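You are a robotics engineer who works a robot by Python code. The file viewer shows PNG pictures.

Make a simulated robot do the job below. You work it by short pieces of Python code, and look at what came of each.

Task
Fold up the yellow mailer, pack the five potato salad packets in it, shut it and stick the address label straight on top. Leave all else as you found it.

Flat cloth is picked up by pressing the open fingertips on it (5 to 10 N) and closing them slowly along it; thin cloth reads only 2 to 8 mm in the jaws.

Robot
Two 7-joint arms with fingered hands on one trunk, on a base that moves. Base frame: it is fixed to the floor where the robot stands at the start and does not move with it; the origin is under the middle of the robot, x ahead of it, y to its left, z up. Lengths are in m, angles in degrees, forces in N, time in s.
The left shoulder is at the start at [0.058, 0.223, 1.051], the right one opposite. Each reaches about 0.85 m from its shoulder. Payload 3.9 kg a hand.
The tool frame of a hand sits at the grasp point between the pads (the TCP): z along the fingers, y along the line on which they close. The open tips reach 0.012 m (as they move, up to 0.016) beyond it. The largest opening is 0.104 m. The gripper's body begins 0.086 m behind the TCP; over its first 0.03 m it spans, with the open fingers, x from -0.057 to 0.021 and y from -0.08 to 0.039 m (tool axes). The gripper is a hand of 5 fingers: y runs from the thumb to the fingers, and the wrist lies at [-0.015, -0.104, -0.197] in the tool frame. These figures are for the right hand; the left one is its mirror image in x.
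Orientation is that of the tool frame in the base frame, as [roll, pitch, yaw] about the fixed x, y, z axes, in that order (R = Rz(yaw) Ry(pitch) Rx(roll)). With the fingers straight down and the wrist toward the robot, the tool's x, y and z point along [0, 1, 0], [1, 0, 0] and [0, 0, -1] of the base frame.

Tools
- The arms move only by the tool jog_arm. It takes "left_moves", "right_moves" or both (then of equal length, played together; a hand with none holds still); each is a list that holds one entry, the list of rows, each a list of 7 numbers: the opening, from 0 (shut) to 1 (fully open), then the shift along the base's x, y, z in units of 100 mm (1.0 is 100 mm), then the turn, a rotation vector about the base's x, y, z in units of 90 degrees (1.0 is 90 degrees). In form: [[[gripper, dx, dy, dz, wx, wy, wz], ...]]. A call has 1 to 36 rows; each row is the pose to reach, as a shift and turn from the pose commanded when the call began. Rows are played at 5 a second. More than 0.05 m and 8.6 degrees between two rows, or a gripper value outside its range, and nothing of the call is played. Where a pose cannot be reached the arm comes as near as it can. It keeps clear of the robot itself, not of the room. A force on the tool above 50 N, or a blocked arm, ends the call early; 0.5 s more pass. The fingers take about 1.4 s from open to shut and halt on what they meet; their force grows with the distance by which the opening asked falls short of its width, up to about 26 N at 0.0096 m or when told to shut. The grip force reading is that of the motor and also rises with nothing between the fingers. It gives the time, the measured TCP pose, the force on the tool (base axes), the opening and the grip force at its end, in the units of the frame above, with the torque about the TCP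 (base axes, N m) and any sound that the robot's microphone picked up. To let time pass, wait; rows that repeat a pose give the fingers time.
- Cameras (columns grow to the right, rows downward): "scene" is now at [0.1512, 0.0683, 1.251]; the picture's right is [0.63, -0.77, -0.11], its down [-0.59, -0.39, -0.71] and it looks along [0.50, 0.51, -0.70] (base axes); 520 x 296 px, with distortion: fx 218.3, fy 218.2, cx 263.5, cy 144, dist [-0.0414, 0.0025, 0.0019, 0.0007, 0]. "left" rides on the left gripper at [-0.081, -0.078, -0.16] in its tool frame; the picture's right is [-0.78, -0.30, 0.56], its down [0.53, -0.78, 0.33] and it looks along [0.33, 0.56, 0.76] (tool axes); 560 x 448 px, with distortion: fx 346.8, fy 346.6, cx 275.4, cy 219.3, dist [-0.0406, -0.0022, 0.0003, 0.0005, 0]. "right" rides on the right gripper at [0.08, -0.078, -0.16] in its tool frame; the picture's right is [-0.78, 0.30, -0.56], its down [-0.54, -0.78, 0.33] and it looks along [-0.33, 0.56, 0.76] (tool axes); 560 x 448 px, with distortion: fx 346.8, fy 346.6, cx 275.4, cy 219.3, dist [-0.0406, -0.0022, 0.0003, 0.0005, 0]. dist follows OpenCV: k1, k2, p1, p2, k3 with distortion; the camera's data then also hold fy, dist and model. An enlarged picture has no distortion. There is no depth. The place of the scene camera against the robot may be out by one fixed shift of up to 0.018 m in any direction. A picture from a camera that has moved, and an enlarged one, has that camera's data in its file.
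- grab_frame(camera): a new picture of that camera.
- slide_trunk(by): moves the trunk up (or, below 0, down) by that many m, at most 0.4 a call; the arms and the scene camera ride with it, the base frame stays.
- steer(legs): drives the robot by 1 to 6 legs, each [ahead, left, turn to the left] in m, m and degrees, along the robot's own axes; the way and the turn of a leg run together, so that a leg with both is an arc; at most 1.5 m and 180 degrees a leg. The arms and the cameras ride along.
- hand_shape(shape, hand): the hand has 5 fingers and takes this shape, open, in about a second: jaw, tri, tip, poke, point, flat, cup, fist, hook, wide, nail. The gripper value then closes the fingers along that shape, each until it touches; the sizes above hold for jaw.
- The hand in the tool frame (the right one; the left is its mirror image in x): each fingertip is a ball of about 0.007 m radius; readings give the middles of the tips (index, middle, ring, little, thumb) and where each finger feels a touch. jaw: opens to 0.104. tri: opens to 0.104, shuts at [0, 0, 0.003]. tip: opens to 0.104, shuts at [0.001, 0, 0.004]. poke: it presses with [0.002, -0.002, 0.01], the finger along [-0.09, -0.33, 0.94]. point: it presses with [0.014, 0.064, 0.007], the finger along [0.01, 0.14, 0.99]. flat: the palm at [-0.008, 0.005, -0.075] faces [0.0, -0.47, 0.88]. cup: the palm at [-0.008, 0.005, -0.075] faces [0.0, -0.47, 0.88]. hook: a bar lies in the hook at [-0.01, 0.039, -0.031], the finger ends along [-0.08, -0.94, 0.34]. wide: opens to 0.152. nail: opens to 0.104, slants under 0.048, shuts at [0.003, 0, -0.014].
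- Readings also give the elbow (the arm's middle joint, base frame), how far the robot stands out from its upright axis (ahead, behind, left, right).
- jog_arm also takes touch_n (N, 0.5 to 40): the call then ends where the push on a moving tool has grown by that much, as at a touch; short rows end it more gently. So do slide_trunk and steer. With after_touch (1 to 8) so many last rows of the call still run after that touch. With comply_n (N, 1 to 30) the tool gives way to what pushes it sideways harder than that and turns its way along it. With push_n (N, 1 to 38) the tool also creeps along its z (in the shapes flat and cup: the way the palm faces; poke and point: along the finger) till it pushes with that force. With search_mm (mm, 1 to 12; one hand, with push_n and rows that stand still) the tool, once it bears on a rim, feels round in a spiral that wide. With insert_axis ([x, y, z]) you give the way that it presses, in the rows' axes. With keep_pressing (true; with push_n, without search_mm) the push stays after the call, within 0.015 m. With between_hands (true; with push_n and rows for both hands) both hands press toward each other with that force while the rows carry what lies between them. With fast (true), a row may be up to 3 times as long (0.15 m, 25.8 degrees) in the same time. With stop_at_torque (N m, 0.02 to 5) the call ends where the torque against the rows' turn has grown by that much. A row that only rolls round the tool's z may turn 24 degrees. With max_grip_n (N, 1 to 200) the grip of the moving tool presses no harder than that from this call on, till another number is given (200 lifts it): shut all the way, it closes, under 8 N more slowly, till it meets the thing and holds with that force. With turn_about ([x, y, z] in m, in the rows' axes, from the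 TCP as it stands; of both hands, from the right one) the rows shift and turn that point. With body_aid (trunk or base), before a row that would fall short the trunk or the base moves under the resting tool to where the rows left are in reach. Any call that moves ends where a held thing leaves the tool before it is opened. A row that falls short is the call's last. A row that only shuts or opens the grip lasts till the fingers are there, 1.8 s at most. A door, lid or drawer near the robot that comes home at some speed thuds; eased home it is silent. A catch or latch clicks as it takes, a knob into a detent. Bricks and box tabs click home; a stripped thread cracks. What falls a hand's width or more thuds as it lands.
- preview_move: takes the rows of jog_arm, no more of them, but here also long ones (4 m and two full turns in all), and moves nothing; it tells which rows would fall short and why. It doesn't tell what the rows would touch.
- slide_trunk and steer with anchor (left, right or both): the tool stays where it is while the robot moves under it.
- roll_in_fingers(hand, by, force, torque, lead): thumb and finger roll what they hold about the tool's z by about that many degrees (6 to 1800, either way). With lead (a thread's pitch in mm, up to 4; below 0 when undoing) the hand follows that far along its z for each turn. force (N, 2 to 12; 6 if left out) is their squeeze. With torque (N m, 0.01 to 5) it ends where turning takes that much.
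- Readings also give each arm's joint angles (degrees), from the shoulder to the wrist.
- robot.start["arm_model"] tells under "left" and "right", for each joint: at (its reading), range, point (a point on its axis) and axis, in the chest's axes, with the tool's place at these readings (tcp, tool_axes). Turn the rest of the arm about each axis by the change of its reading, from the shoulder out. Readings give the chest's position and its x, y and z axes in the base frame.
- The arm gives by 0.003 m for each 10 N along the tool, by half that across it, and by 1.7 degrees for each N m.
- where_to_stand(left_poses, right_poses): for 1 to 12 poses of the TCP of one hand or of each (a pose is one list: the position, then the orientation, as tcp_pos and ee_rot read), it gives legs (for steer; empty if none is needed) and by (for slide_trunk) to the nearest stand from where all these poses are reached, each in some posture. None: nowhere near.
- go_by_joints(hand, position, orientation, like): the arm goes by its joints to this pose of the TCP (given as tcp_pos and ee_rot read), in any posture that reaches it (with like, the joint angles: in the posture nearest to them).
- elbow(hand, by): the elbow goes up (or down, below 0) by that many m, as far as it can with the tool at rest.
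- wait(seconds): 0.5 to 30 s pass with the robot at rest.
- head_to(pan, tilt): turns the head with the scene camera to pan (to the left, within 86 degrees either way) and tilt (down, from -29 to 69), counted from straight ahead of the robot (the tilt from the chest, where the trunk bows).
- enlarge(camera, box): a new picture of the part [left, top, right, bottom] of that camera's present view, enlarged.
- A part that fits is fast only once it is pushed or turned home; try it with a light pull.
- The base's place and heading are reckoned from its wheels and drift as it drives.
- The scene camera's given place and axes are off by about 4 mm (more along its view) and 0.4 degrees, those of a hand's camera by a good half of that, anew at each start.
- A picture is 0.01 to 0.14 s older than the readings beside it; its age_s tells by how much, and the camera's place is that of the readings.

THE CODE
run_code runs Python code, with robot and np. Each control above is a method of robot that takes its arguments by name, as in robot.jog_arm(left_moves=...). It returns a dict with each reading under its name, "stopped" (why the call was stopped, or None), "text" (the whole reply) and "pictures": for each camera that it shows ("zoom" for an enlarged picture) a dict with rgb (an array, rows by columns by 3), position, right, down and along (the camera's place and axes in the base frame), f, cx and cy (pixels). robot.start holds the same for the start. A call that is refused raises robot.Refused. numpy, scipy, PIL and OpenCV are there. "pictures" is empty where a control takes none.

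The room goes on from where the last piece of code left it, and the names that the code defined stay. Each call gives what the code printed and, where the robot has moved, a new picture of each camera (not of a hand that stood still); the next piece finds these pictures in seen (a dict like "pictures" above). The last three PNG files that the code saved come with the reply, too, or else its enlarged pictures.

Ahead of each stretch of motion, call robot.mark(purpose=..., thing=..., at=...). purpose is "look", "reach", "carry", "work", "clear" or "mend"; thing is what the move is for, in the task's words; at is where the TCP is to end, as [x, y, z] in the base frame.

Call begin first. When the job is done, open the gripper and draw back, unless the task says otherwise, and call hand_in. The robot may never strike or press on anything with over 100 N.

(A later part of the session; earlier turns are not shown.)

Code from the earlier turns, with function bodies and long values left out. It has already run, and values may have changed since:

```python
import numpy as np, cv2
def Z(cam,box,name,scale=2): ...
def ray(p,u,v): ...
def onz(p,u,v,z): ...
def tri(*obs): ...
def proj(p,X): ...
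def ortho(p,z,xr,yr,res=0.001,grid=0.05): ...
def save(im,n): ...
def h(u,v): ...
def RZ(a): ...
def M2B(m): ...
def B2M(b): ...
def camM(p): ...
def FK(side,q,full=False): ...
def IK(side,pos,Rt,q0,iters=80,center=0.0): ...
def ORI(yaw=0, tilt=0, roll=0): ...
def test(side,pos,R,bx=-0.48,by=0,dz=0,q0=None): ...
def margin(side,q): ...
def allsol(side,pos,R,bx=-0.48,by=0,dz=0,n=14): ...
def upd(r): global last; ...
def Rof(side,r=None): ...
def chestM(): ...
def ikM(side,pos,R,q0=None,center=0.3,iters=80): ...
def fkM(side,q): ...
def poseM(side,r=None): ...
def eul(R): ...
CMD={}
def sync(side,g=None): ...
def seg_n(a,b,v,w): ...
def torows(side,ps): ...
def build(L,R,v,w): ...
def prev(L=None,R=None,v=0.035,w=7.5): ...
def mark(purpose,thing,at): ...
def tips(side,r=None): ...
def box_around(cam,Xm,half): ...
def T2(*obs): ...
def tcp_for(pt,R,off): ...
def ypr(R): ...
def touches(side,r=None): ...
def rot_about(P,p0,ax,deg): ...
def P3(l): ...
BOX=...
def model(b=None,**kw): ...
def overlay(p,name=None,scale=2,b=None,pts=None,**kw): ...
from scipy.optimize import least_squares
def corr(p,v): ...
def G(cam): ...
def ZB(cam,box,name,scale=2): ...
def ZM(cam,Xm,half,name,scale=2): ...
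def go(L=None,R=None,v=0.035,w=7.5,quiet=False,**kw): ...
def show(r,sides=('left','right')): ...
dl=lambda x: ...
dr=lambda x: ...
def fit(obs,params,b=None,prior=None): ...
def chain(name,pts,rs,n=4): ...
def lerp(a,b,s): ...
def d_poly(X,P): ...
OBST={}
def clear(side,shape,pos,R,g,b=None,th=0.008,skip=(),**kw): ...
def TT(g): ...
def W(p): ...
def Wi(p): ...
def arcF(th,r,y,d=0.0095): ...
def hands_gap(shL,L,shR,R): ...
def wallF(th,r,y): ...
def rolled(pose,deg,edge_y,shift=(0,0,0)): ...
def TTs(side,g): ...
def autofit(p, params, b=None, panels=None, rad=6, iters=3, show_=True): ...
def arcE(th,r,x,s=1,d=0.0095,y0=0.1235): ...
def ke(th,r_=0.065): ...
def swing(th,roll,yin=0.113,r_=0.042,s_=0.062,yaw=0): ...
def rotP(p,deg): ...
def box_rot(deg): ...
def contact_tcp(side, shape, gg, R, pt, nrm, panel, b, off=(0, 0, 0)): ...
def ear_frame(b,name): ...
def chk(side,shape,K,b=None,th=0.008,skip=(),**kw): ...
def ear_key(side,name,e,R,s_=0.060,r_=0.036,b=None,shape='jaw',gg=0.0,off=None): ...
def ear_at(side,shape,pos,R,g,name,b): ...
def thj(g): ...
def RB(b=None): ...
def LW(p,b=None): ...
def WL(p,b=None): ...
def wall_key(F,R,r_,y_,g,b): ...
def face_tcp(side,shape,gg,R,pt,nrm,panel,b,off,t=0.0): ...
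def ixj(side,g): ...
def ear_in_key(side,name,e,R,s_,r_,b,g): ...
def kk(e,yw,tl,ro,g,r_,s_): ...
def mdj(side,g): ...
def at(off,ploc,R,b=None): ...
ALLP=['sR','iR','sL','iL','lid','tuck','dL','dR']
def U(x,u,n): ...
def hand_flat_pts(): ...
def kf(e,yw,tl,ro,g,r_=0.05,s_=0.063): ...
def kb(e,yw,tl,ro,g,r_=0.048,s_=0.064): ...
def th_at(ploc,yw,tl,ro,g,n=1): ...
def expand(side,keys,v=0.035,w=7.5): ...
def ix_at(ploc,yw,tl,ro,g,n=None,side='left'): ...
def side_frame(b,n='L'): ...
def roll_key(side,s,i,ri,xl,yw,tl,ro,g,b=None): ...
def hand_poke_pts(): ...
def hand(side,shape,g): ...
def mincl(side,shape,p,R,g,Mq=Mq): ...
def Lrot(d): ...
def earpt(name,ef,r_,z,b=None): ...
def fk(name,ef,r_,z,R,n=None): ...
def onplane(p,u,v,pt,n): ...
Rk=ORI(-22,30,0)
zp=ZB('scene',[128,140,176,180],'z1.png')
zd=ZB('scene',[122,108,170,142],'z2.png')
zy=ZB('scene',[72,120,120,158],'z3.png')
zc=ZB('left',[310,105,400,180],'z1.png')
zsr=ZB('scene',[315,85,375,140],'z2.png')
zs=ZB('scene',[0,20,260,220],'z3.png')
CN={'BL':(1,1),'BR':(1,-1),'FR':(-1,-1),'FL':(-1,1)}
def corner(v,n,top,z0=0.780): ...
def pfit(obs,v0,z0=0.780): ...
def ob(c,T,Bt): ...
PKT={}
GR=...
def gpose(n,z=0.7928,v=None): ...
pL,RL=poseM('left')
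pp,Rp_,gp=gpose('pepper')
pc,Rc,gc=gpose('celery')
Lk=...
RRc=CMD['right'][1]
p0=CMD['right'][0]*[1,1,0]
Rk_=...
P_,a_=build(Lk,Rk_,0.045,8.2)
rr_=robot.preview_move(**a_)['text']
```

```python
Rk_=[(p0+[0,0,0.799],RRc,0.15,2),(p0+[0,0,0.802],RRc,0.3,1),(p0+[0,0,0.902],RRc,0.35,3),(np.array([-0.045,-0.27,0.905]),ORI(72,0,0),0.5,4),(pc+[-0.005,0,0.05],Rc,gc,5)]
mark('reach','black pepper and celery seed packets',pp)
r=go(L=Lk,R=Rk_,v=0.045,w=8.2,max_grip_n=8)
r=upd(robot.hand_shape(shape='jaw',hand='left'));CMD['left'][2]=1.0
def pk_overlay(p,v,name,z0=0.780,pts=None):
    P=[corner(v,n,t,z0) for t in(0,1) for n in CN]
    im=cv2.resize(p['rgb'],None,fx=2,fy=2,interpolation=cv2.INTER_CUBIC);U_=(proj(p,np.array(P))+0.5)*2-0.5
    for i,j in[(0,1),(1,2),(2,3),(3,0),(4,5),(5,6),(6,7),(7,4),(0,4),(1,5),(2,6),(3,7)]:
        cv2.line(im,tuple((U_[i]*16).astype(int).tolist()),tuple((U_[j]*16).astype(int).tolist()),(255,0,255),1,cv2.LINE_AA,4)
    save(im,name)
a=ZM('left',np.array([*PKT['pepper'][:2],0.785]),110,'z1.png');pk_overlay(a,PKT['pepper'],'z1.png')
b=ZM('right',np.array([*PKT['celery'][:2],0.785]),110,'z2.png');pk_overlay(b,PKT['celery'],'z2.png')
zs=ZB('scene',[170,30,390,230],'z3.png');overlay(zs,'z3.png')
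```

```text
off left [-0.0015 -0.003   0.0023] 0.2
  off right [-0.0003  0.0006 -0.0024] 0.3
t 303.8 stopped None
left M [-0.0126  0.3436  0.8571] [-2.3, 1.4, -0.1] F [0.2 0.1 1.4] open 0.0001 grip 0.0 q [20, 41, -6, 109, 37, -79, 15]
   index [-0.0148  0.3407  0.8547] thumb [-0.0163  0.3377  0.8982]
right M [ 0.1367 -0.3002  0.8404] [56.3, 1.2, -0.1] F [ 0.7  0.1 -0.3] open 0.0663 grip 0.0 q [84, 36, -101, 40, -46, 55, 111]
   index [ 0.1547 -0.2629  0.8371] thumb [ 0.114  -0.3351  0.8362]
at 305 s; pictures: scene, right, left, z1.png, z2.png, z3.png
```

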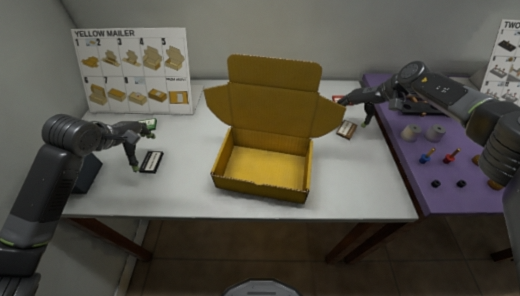

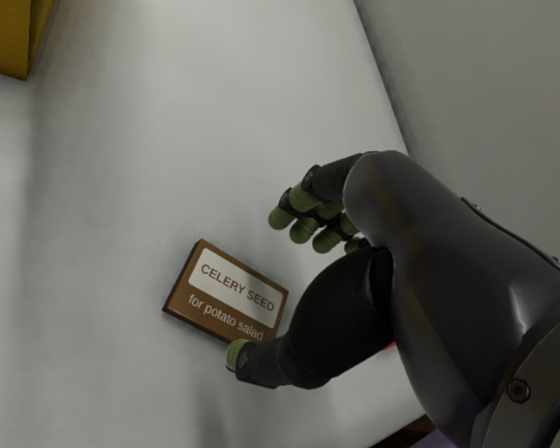

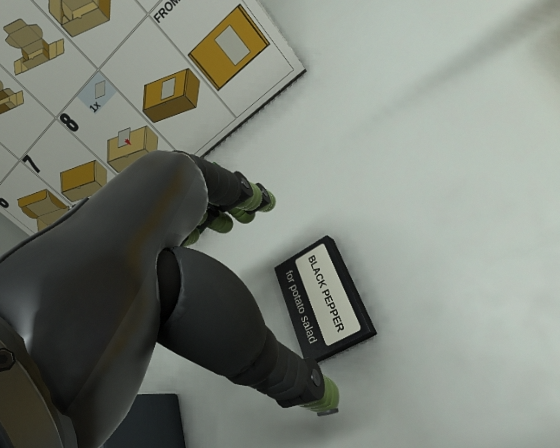

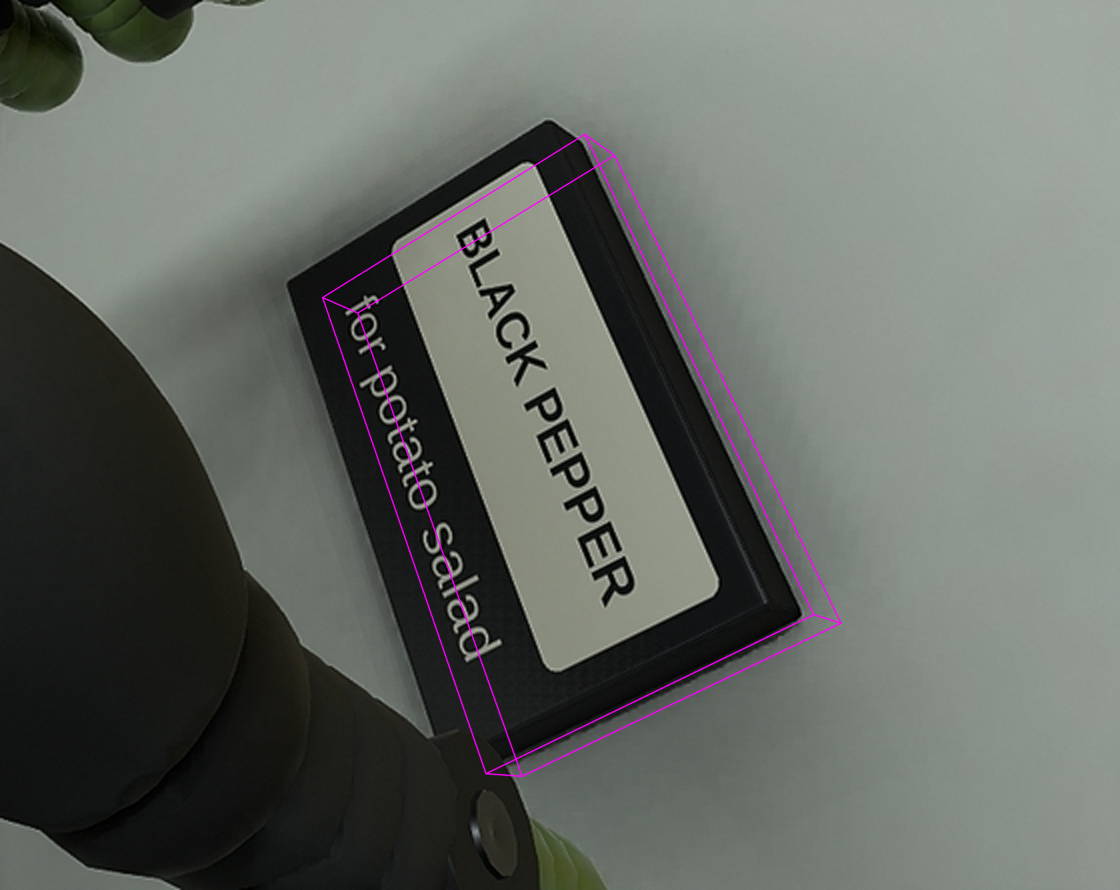

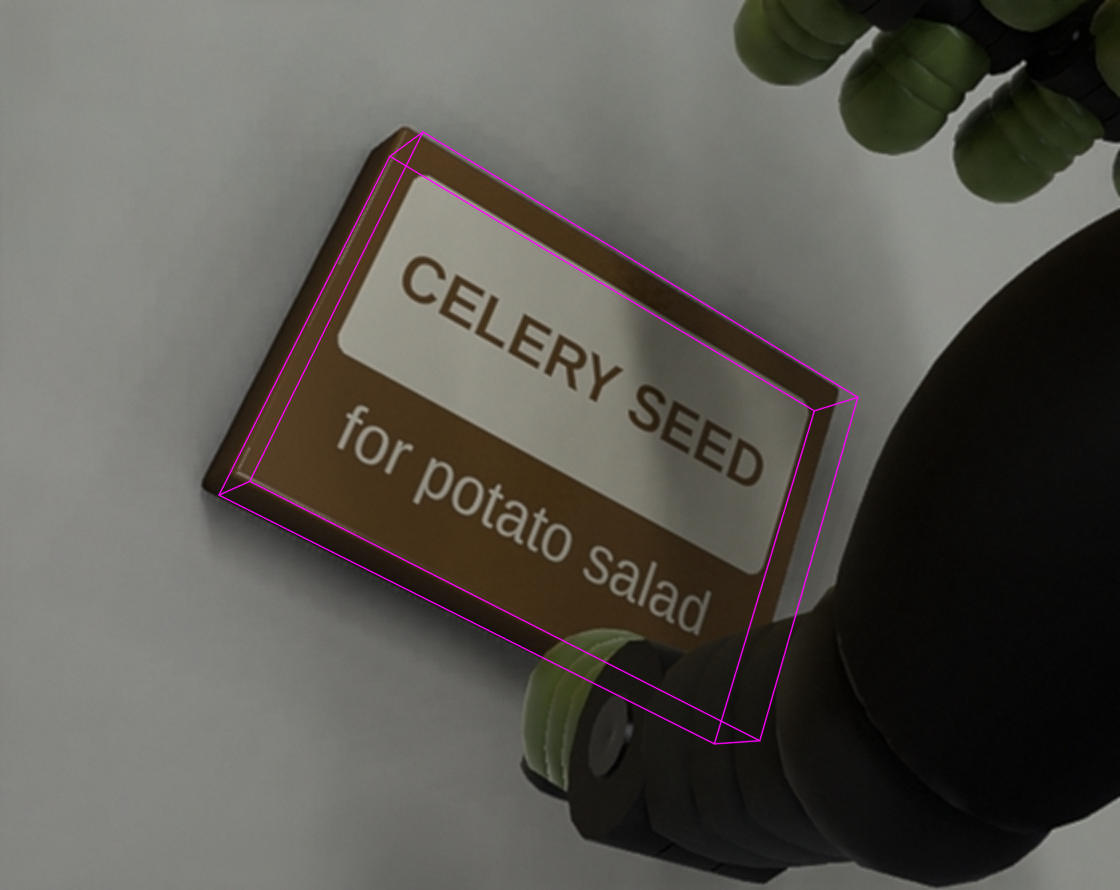

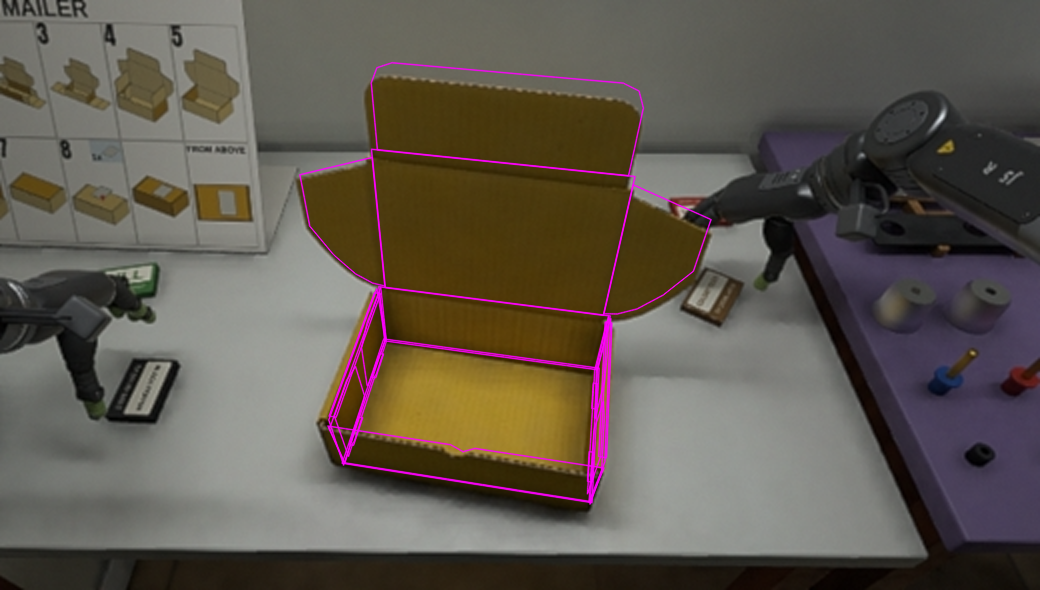

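```python
def pfit3(obs,v0,z0=0.780):
    f=lambda v:np.concatenate([proj(c,corner([*v,*v0[3:]],n,t,z0))[0]-h(*uv) for c,uv,n,t in obs])
    s=least_squares(f,v0[:3],x_scale=[.001,.001,1]);print(s.x.round(4),'shift',(s.x-v0[:3]).round(4),'rms',np.sqrt((s.fun**2).mean()).round(2));return np.array([*s.x,*v0[3:]])
PKT['celery'][3:]=[0.0765,0.051,0.011]
PKT['pepper']=pfit3(ob(a,dict(BL=(287,284),BR=(548,120),FR=(766,603)),dict(FR=(803,615),BR=(585,140))),PKT['pepper'])
PKT['celery']=pfit3(ob(b,dict(FL=(405,126),BL=(838,392),FR=(236,473)),dict(FL=(370,152),FR=(202,487))),PKT['celery'])
o=autofit(zs,['x','y','yaw','B'],BOX,ALLP,rad=8,iters=4)
pp,Rp_,gp=gpose('pepper');pc,Rc,gc=gpose('celery')
Lk=[(pp+[0,0,0.025],Rp_,0.95,2),(pp+[0,0,0.006],Rp_,gp,1),(pp,Rp_,gp,2)]
Rk_=[(pc+[0,0,0.022],Rc,gc,2),(pc+[0,0,0.006],Rc,gc,1),(pc,Rc,gc,2)]
rr_=robot.preview_move(**build(Lk,Rk_,0.045,8.2)[1])['text'];print(rr_[:60])
if 'every row' in rr_:
    r=go(L=Lk,R=Rk_,v=0.045,w=8.2)
    print(tips('left').round(4) if hasattr(tips('left'),'round') else tips('left'));print(np.round(tips('right'),4))
```

```text
[-1.5000e-03  3.5380e-01 -2.8747e+00] shift [ 0.0045  0.0041 -0.5865] rms 2.76
[  0.1418  -0.3011 -33.5055] shift [-0.0027  0.0014  0.0617] rms 1.12
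{'x': -0.0277, 'y': -0.0133, 'yaw': -9.2441, 'B': 86.4066} 83 0.46
every row is in reach
left fingertips at the last pose, as n
  off left [ 0.0001  0.0013 -0.002 ] 0.2
  off right [ 0.0023 -0.0001 -0.0007] 0.3
t 306.7 stopped None
left M [-0.0015  0.3521  0.7908] [-2.3, 1.4, -0.1] F [-0.2  0.4  1.7] open 0.0935 grip 0.2 q [17, 39, -8, 100, 34, -69, 11]
   index [0.0529 0.344  0.788 ] thumb [-0.0561  0.3537  0.7865]
right M [ 0.1416 -0.2995  0.7921] [56.3, 1.2, -0.1] F [-0.1 -0.5 -0.1] open 0.0663 grip 0.2 q [78, 31, -98, 29, -43, 56, 104]
   index [ 0.1595 -0.2622  0.7888] thumb [ 0.1188 -0.3344  0.7879]
   touch left [None, None, None, None, [-0.0562, 0.3544, 0.7798]]
[[ 0.0529  0.344   0.788 ]
 [ 0.0527  0.3608  0.7885]
 [ 0.0546  0.3768  0.7914]
 [ 0.0532  0.3936  0.8084]
 [-0.0561  0.3537  0.7865]]
[[ 0.1595 -0.2622  0.7888]
 [ 0.1741 -0.2714  0.7893]
 [ 0.1871 -0.2797  0.7933]
 [ 0.2013 -0.2871  0.8058]
 [ 0.1188 -0.3344  0.7879]]
at 307 s; pictures: scene, right, left
```

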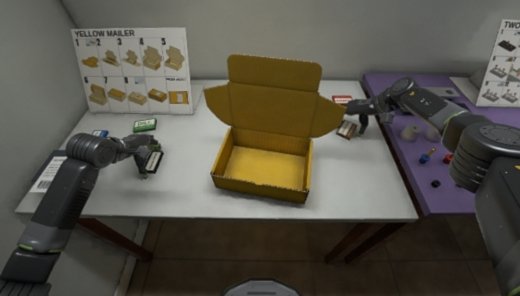

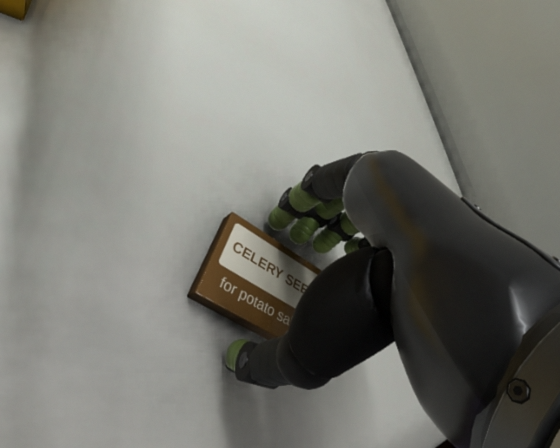

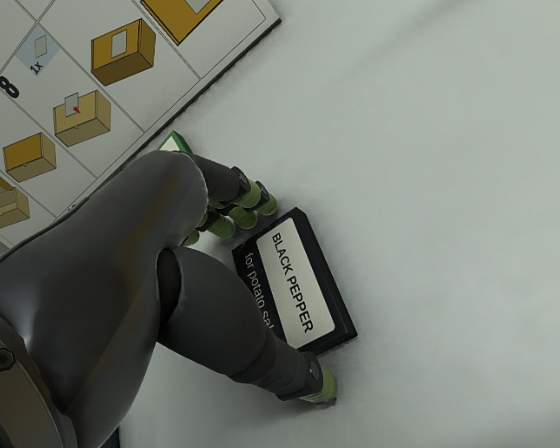

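```python
BOX.update(x=-0.028,y=-0.012,yaw=-9.2,B=86)
mark('reach','black pepper and celery seed packets',pp)
r=go(L=[(CMD['left'][0]+[0,0,0.0008],None,0.0,1)],R=[(CMD['right'][0]+[0,0,0.0003],None,0.0,1)],max_grip_n=9)
zL=poseM('left')[0][2];zR=poseM('right')[0][2]
Rpl=ORI(BOX['yaw'],1.5,0)
def over(x,y,z): return LW((x,y,0))*[1,1,0]+[0,0,z]
Lk=[(CMD['left'][0]+[0,0,0.02],None,0.0,1),(np.array([-0.02,0.27,0.885]),ORI(-5,1.5,0),0.0,3),(over(-0.003,0.15,0.905),Rpl,0.0,3),(over(0.0,0.048,0.897),Rpl,0.0,3)]
Rk_=[(CMD['right'][0]+[0,0,0.02],None,0.0,1),(np.array([0.05,-0.305,0.87]),ORI(30,1.5,0),0.0,4),(np.array([-0.035,-0.29,0.90]),ORI(0,1.5,0),0.0,5)]
P_,a_=build(Lk,Rk_,0.045,8.2)
for l,r_ in zip(P_['left'],P_['right']):
    print(l[0].round(3),clear('left','jaw',l[0],l[1],0.73,th=0.02),r_[0].round(3),clear('right','jaw',r_[0],r_[1],0.5,th=0.02),hands_gap('jaw',(*l[:2],.73),'jaw',(*r_[:2],.5))[2])
rr_=robot.preview_move(**a_)['text'];print(rr_[:60])
if 'every row' in rr_ and 0.066<r['left_opening']<0.08 and 0.042<r['right_opening']<0.055:
    mark('carry','black pepper packet',over(0.0,0.048,zL+0.004))
    r=go(L=Lk,R=Rk_,v=0.045,w=8.2)
    overlay(G('left'),'z1.png')
```

```text
off left [-0.0009  0.0014 -0.0015] 0.4
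  off right [-0.0012 -0.0007  0.0017] 0.0
t 308.4 stopped None
left M [-0.0025  0.3522  0.7921] [-2.3, 1.1, -0.1] F [-1.9 -0.2  4.2] open 0.0723 grip 9.1 q [17, 39, -8, 100, 35, -69, 11]
   index [0.0412 0.344  0.7895] thumb [-0.0472  0.3545  0.7882]
right M [ 0.1403 -0.3002  0.7941] [56.3, 1.2, -0.1] F [-0.3 -0.3  0.3] open 0.0467 grip 8.5 q [78, 31, -98, 29, -43, 56, 104]
   index [ 0.1526 -0.2713  0.791 ] thumb [ 0.1237 -0.3265  0.7899]
   touch left [[0.0354, 0.345, 0.7896], [0.0359, 0.3615, 0.7887], [0.0376, 0.3771, 0.7924], None, [-0.0456, 0.3527, 0.7853]]
   touch right [[0.15, -0.275, 0.7901], [0.1642, -0.2846, 0.7924], [0.1764, -0.2941, 0.7929], None, [0.1257, -0.3223, 0.7913]]
[-0.002  0.351  0.814] {} [ 0.14  -0.3    0.814] {} 556
[-0.008  0.324  0.837] {} [ 0.118 -0.301  0.828] {} 517
[-0.014  0.297  0.861] {} [ 0.095 -0.303  0.842] {} 477
[-0.02   0.27   0.885] {} [ 0.073 -0.304  0.856] {} 438
[-0.016  0.226  0.892] {} [ 0.05  -0.305  0.87 ] {} 382
[-0.011  0.181  0.898] {} [ 0.033 -0.302  0.876] {} 324
[-0.007  0.137  0.905] {} [ 0.016 -0.299  0.882] {} 267
[-0.011  0.103  0.902] {} [-0.001 -0.296  0.888] {} 219
[-0.016  0.069  0.9  ] {} [-0.018 -0.293  0.894] {} 171
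[-0.02   0.035  0.897] {} [-0.035 -0.29   0.9  ] {} 125
right hand would fall short: row 10 (row 10: joint 5, 7 at i
at 308 s; pictures: scene, right, left
```

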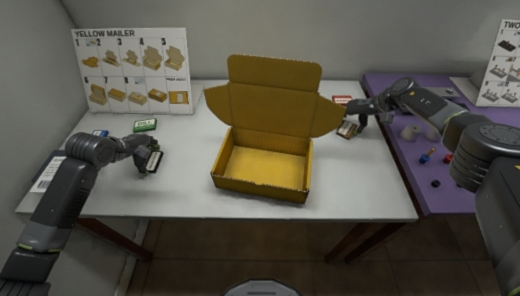

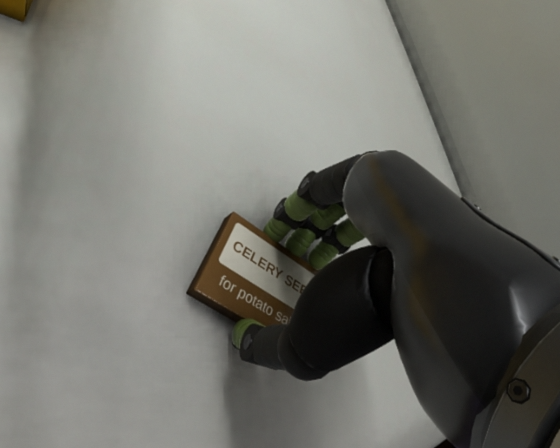

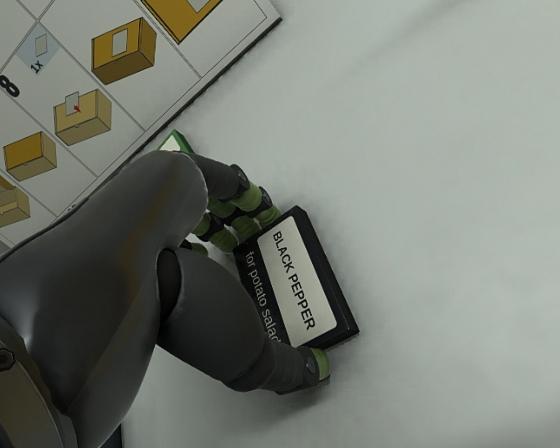

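```python
mark('carry','black pepper packet',over(0.0,0.048,zL+0.004))
r=go(L=[(CMD['left'][0]+[-0.001,-0.004,0.02],None,0.0,2)],R=[(CMD['right'][0]+[-0.003,0,0.018],None,0.0,2)])
a=ZB('left',[200,170,400,330+40],'z1.png');b=ZB('right',[170,180,370,370],'z2.png')
print(robot.start['arm_model']['right'])
```

```text
off left [-0.0006  0.0014 -0.0028] 0.3
t 310.1 stopped None
left M [-0.0032  0.3482  0.8108] [-2.3, 1.3, -0.2] F [-0.2 -0.7  0. ] open 0.0721 grip 8.9 q [18, 39, -8, 103, 35, -72, 12]
   index [0.0405 0.34   0.8083] thumb [-0.0478  0.3505  0.8068]
right M [ 0.137  -0.2998  0.8125] [56.1, 1.7, 0.1] F [-0.2  1.  -0.1] open 0.0463 grip 9.3 q [80, 34, -99, 36, -44, 55, 107]
   index [ 0.1494 -0.2709  0.8097] thumb [ 0.1203 -0.326   0.8081]
   touch left [[0.0339, 0.3408, 0.8074], [0.035, 0.3575, 0.808], [0.036, 0.3722, 0.8118], None, [-0.0433, 0.3493, 0.8072]]
   touch right [[0.1465, -0.2746, 0.8088], [0.161, -0.2843, 0.8088], [0.1732, -0.2938, 0.8103], None, [0.1224, -0.3208, 0.8091]]
{'at': [125.24, 7.15, -88.54, 106.11, -100.8, 93.05, -81.47], 'range': [[-66.0, 170.0], [-23.0, 147.0], [-147.0, 147.0], [2.0, 144.0], [-164.0, 164.0], [-115.0, 115.0], [-172.0, 172.0]], 'point': [[0.0396, -0.1558, 0.0002], [0.0396, -0.2253, 0.0001], [0.1192, -0.2377, 0.0563], [0.3068, -0.2466, 0.1895], [0.3091, -0.1479, 0.1945], [0.28, 0.0551, 0.1805], [0.3199, 0.0553, 0.1427]], 'axis': [[0.0004, -1.0, -0.0021], [0.5773, 0.002, -0.8166], [0.8103, -0.1254, 0.5725], [-0.5796, -0.0272, 0.8144], [-0.1416, 0.9876, -0.0678], [-0.6796, -0.1468, -0.7187], [0.7263, 0.003, -0.6874]], 'slides': [False, False, False, False, False, False, False], 'tcp': [0.4158, 0.0709, 0.0035], 'tool_axes': [[-0.0011, 1.0, 0.0033], [0.9861, 0.0005, 0.1664], [0.1664, 0.0034, -0.9861]]}
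at 310 s; pictures: scene, right, left, z1.png, z2.png
```

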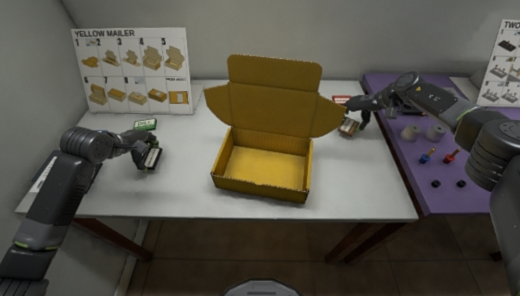

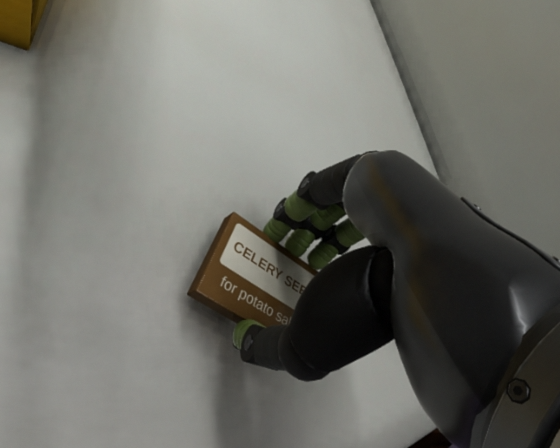

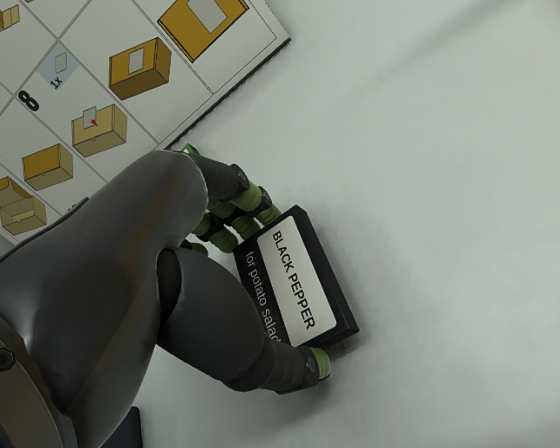

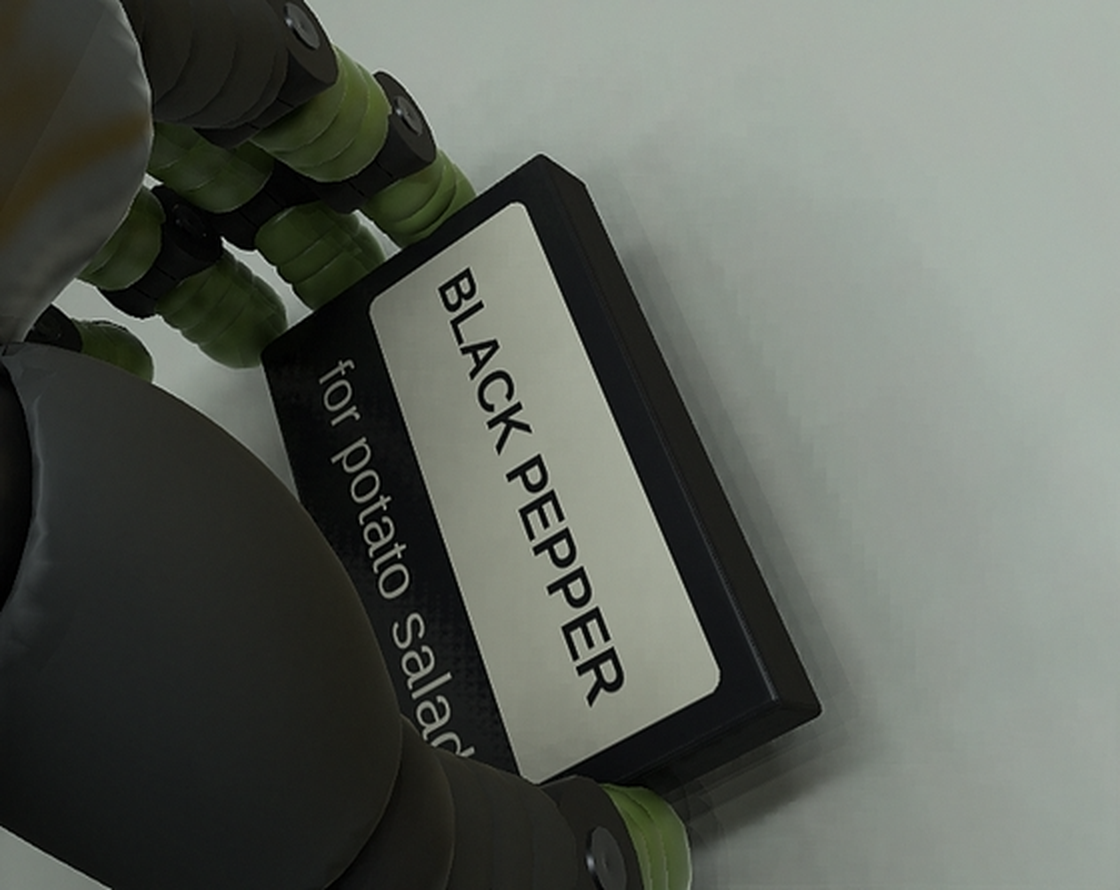

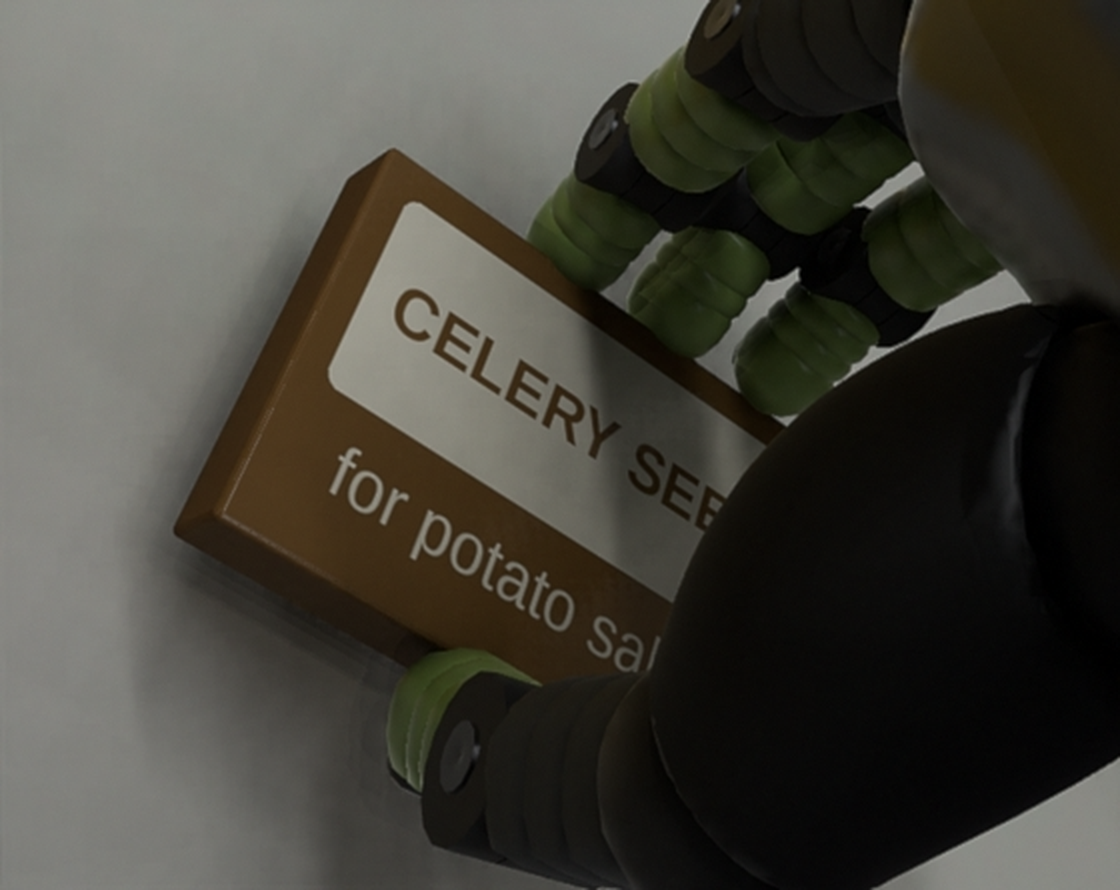

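```python
Rpr=ORI(90+BOX['yaw'],1.5,0)
Lk=[(np.array([-0.02,0.27,0.885]),ORI(-5,1.5,0),0.0,3),(over(-0.003,0.15,0.905),Rpl,0.0,3),(over(0.002,0.06,0.897),Rpl,0.0,2),(over(0.003,0.048,0.868),Rpl,0.0,1),(over(0.003,0.048,0.806),Rpl,0.0,2),(over(0.003,0.048,0.7962),Rpl,0.0,2)]
Rk_=[(np.array([0.05,-0.305,0.865]),ORI(66,1.5,0),0.0,5),(np.array([-0.045,-0.26,0.903]),Rpr,0.0,6)]
P_,a_=build(Lk,Rk_,0.048,8.2)
for l,r_ in zip(P_['left'],P_['right']):
    print(l[0].round(3),clear('left','jaw',l[0],l[1],0.73,th=0.02),r_[0].round(3),clear('right','jaw',r_[0],r_[1],0.5,th=0.02),hands_gap('jaw',(*l[:2],.73),'jaw',(*r_[:2],.5))[2])
rr_=robot.preview_move(**a_)['text'];print(rr_[:60])
if 'every row' in rr_:
    r=go(L=Lk,R=Rk_,v=0.048,w=8.2)
    overlay(G('left'),'z1.png')
```

```text
[-0.009  0.322  0.836] {} [ 0.12  -0.301  0.823] {} 533
[-0.014  0.296  0.86 ] {} [ 0.102 -0.302  0.833] {} 512
[-0.02   0.27   0.885] {} [ 0.085 -0.303  0.844] {} 490
[-0.016  0.226  0.892] {} [ 0.067 -0.304  0.854] {} 444
[-0.011  0.181  0.898] {} [ 0.05  -0.305  0.865] {} 399
[-0.007  0.137  0.905] {} [ 0.034 -0.298  0.871] {} 347
[-0.012  0.092  0.901] {} [ 0.018 -0.29   0.878] {} 294
[-0.016  0.047  0.897] {} [ 0.003 -0.282  0.884] {} 240
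[-0.017  0.035  0.868] {} [-0.013 -0.275  0.89 ] {} 208
[-0.017  0.035  0.837] {'tL': ('l0', 19)} [-0.029 -0.268  0.897] {'dR': ('l2', 19)} 188
[-0.017  0.035  0.806] {'bottom': ('thtip', 11), 'tL': ('l2', 17), 'iL': ('l2', 19), 'table': ('thtip', 15)} [-0.045 -0.26   0.903] {} 169
[-0.017  0.035  0.801] {'bottom': ('thtip', 6), 'tL': ('l2', 17), 'iL': ('l2', 18), 'table': ('thtip', 10)} [-0.045 -0.26   0.903] {} 168
[-0.017  0.035  0.796] {'bottom': ('thtip', 1), 'tL': ('l2', 16), 'iL': ('l2', 17), 'table': ('thtip', 5)} [-0.045 -0.26   0.903] {} 168
every row is in reach
left fingertips at the last pose, as n
  off left [0.002  0.0002 0.0026] 0.5
t 313.9 stopped None
left M [-0.0154  0.0351  0.7988] [-9.3, 1.9, 0.3] F [-0.5  0.2 -1. ] open 0.0721 grip 8.2 q [34, 14, -46, 103, 8, -84, 39]
   index [0.0256 0.0233 0.7958] thumb [-0.0594  0.0428  0.7943]
right M [-0.0441 -0.2606  0.9041] [80.7, 1.8, 0.3] F [-0.   1.1 -0.1] open 0.0461 grip 8.9 q [96, 63, -105, 94, -54, 56, 116]
   index [-0.0448 -0.2292  0.9014] thumb [-0.0485 -0.2914  0.8996]
   touch left [[0.0212, 0.023, 0.7953], [0.024, 0.0399, 0.7962], [0.0263, 0.0544, 0.8004], None, [-0.0549, 0.0421, 0.7945]]
   touch right [[-0.0453, -0.2341, 0.9014], [-0.0288, -0.2367, 0.9014], [-0.0132, -0.2407, 0.9021], None, [-0.0482, -0.2861, 0.9006]]
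at 314 s; pictures: scene, right, left, z1.png
```

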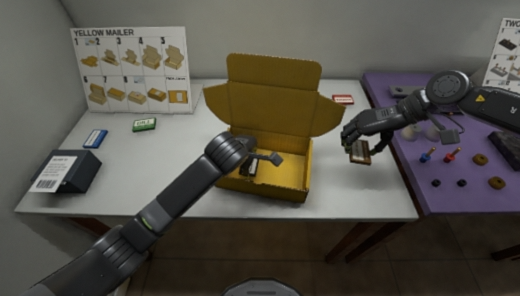

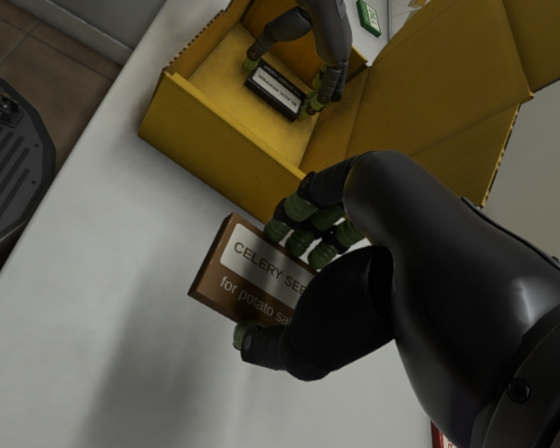

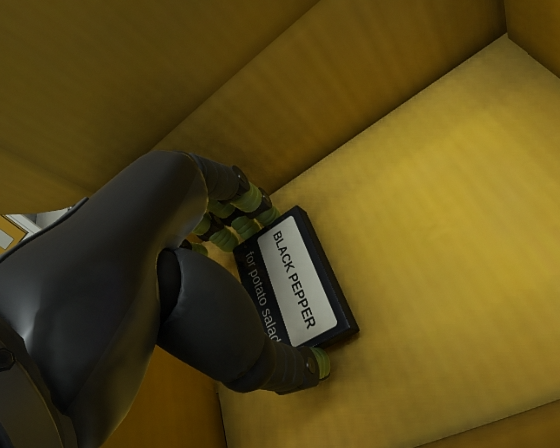

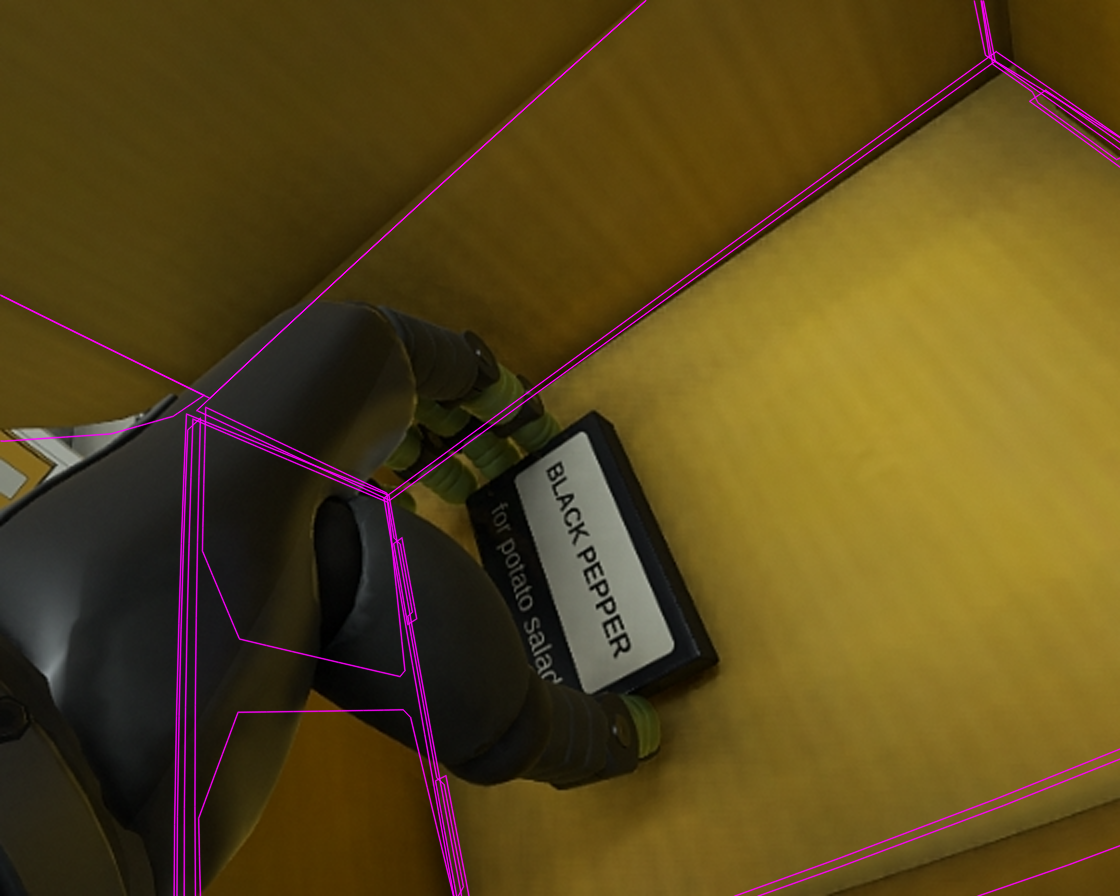

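```python
pd_,Rd,gd=gpose('dill');pd_=pd_+[0.002,0.002,0]
p0=CMD['left'][0]*[1,1,0]
Lk=[(p0+[0,0,0.7952],None,0.0,1),(p0+[0,0,0.7952],None,0.86,2),(p0+[0,0,0.81],None,0.86,1),(p0+[0,0,0.902],None,0.86,2),(np.array([-0.005,0.235,0.905]),ORI(0,1.5,0),0.75,5),(np.array([0.10,0.39,0.875]),ORI(10,1.5,0),gd,4),(pd_+[-0.008,-0.002,0.05],Rd,gd,2)]
pr0=CMD['right'][0]
Rk_=[(pr0,None,0.0,6),(over(0.0,-0.17,0.906),Rpr,0.0,3),(over(0.002,-0.062,0.899),Rpr,0.0,3),(over(0.003,-0.05,0.868),Rpr,0.0,1),(over(0.003,-0.05,0.808),Rpr,0.0,2),(over(0.003,-0.05,0.7985),Rpr,0.0,2)]
P_,a_=build(Lk,Rk_,0.048,8.2)
for l,r_ in zip(P_['left'],P_['right']):
    print(l[0].round(3),clear('left','jaw',l[0],l[1],max(l[2],.7),th=0.015,skip=('bottom',)),r_[0].round(3),clear('right','jaw',r_[0],r_[1],0.5,th=0.015,skip=('bottom',)),hands_gap('jaw',(*l[:2],.73),'jaw',(*r_[:2],.5))[2])
rr_=robot.preview_move(**a_)['text'];print(rr_[:160])
```

```text
[-0.015  0.035  0.795] {'table': ('thtip', 4)} [-0.045 -0.26   0.903] {} 167
[-0.015  0.035  0.795] {'table': ('thtip', 4)} [-0.045 -0.26   0.903] {} 167
[-0.015  0.035  0.795] {'table': ('thtip', 3)} [-0.045 -0.26   0.903] {} 167
[-0.015  0.035  0.81 ] {} [-0.045 -0.26   0.903] {} 169
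[-0.015  0.035  0.856] {} [-0.045 -0.26   0.903] {} 177
[-0.015  0.035  0.902] {} [-0.045 -0.26   0.903] {} 188
[-0.013  0.075  0.903] {} [-0.048 -0.233  0.904] {} 195
[-0.011  0.115  0.903] {} [-0.052 -0.207  0.905] {} 203
[-0.009  0.155  0.904] {} [-0.055 -0.18   0.906] {} 212
[-0.007  0.195  0.904] {} [-0.049 -0.144  0.904] {} 215
[-0.005  0.235  0.905] {} [-0.042 -0.109  0.901] {} 218
[0.021 0.274 0.898] {} [-0.036 -0.074  0.899] {} 213
[0.048 0.312 0.89 ] {} [-0.033 -0.062  0.868] {} 242
[0.074 0.351 0.883] {} [-0.033 -0.062  0.838] {} 285
[0.1   0.39  0.875] {} [-0.033 -0.062  0.808] {'tR': ('th2', 14), 'iR': ('th2', 15)} 329
[0.124 0.408 0.859] {} [-0.033 -0.062  0.803] {'tR': ('th2', 12), 'iR': ('th2', 13), 'table': ('thtip', 12)} 345
[0.148 0.426 0.843] {} [-0.033 -0.062  0.798] {'tR': ('th2', 12), 'iR': ('th2', 13), 'table': ('thtip', 8)} 361
every row is in reach
left fingertips at the last pose, as now bent (base frame): [[0.617, 0.694, 0.838], [0.608, 0.707, 0.838], [0.598, 0.719, 0.842], [0.585,
at 314 s; pictures: scene
```

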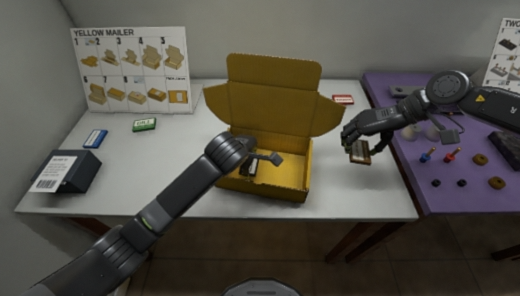

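```python
mark('carry','celery seed packet',over(0.003,-0.05,0.7975))
r=go(L=Lk,R=Rk_,v=0.048,w=8.2)
a=ZM('left',np.array([*PKT['dill'][:2],0.785]),110,'z1.png');pk_overlay(a,PKT['dill'],'z1.png')
```

```text
off left [-0.0029 -0.0025 -0.0028] 0.1
  off right [ 0.0012 -0.0015  0.0013] 0.4
t 319.5 stopped None
left M [0.1449 0.4239 0.84  ] [12.7, 1.5, 0.0] F [-0.4 -0.5 -0.5] open 0.0699 grip 0.1 q [51, 34, -22, 62, 31, -65, 14]
   index [0.1859 0.4268 0.8368] thumb [0.104  0.4153 0.8356]
right M [-0.0319 -0.0634  0.7998] [80.6, 1.9, -0.1] F [0.3 0.5 0.1] open 0.0461 grip 9.4 q [88, 35, -112, 91, -67, 31, 138]
   index [-0.0326 -0.0319  0.7971] thumb [-0.0362 -0.0941  0.7953]
   touch right [[-0.034, -0.0363, 0.7961], [-0.0165, -0.039, 0.7967], [-0.0012, -0.043, 0.7969], None, [-0.0364, -0.089, 0.7962]]
at 319 s; pictures: scene, right, left, z1.png
```

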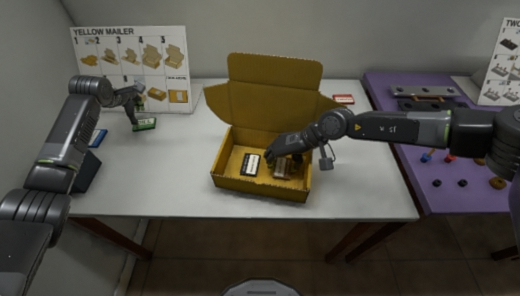

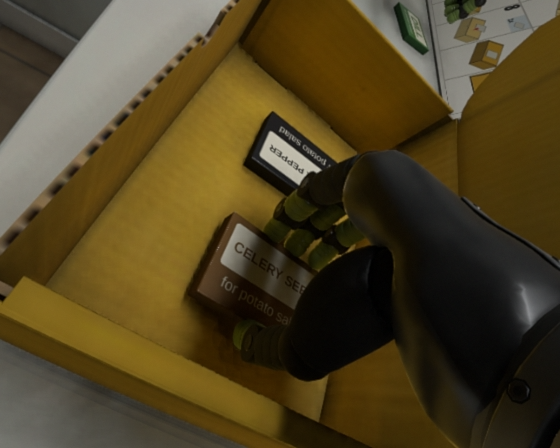

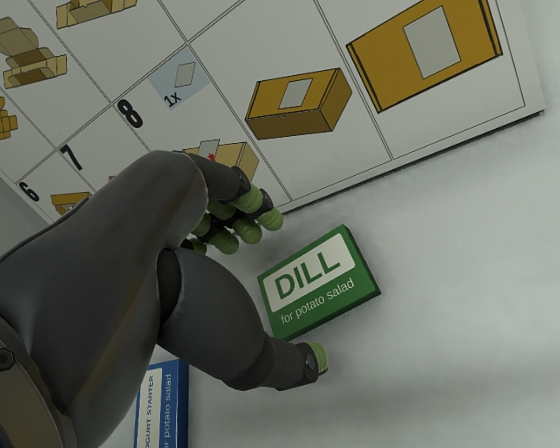

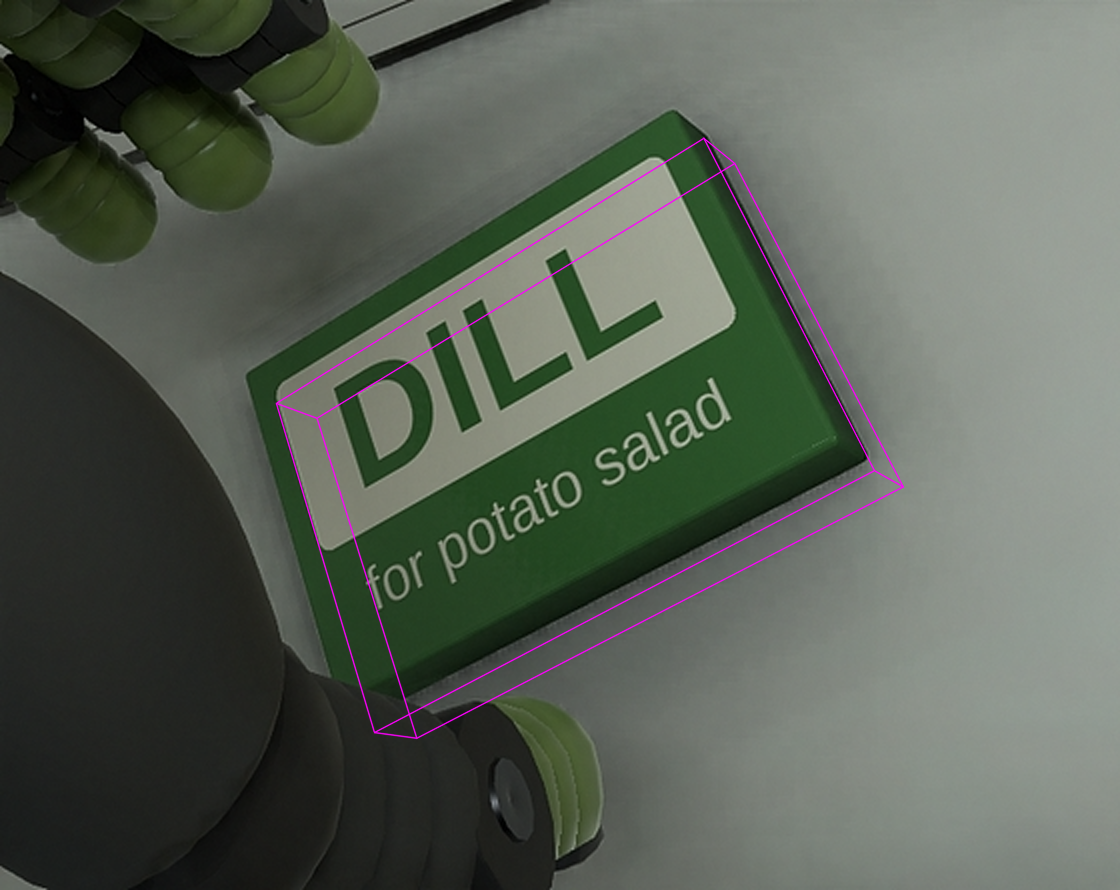

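```python
PKT['dill']=pfit3(ob(a,dict(BL=(246,376),BR=(674,109),FR=(835,437)),dict(FR=(868,458),BR=(707,138))),PKT['dill'])
sh1=ZB('left',[335,0,545,168],'z1.png');sh2=ZB('left',[150,20,370,196],'z2.png');sh3=ZB('left',[0,0,240,192],'z3.png')
print('sheet foot',onz(G('left'),285,214,0.78).round(4),onz(G('left'),543,112,0.78).round(4))
```

```text
[ 0.1584  0.4329 12.3228] shift [ 0.0053  0.0035 -0.2996] rms 1.81
sheet foot [0.2257 0.4512 0.78  ] [0.2192 0.2661 0.78  ]
at 319 s; pictures: z1.png, z2.png, z3.png
```

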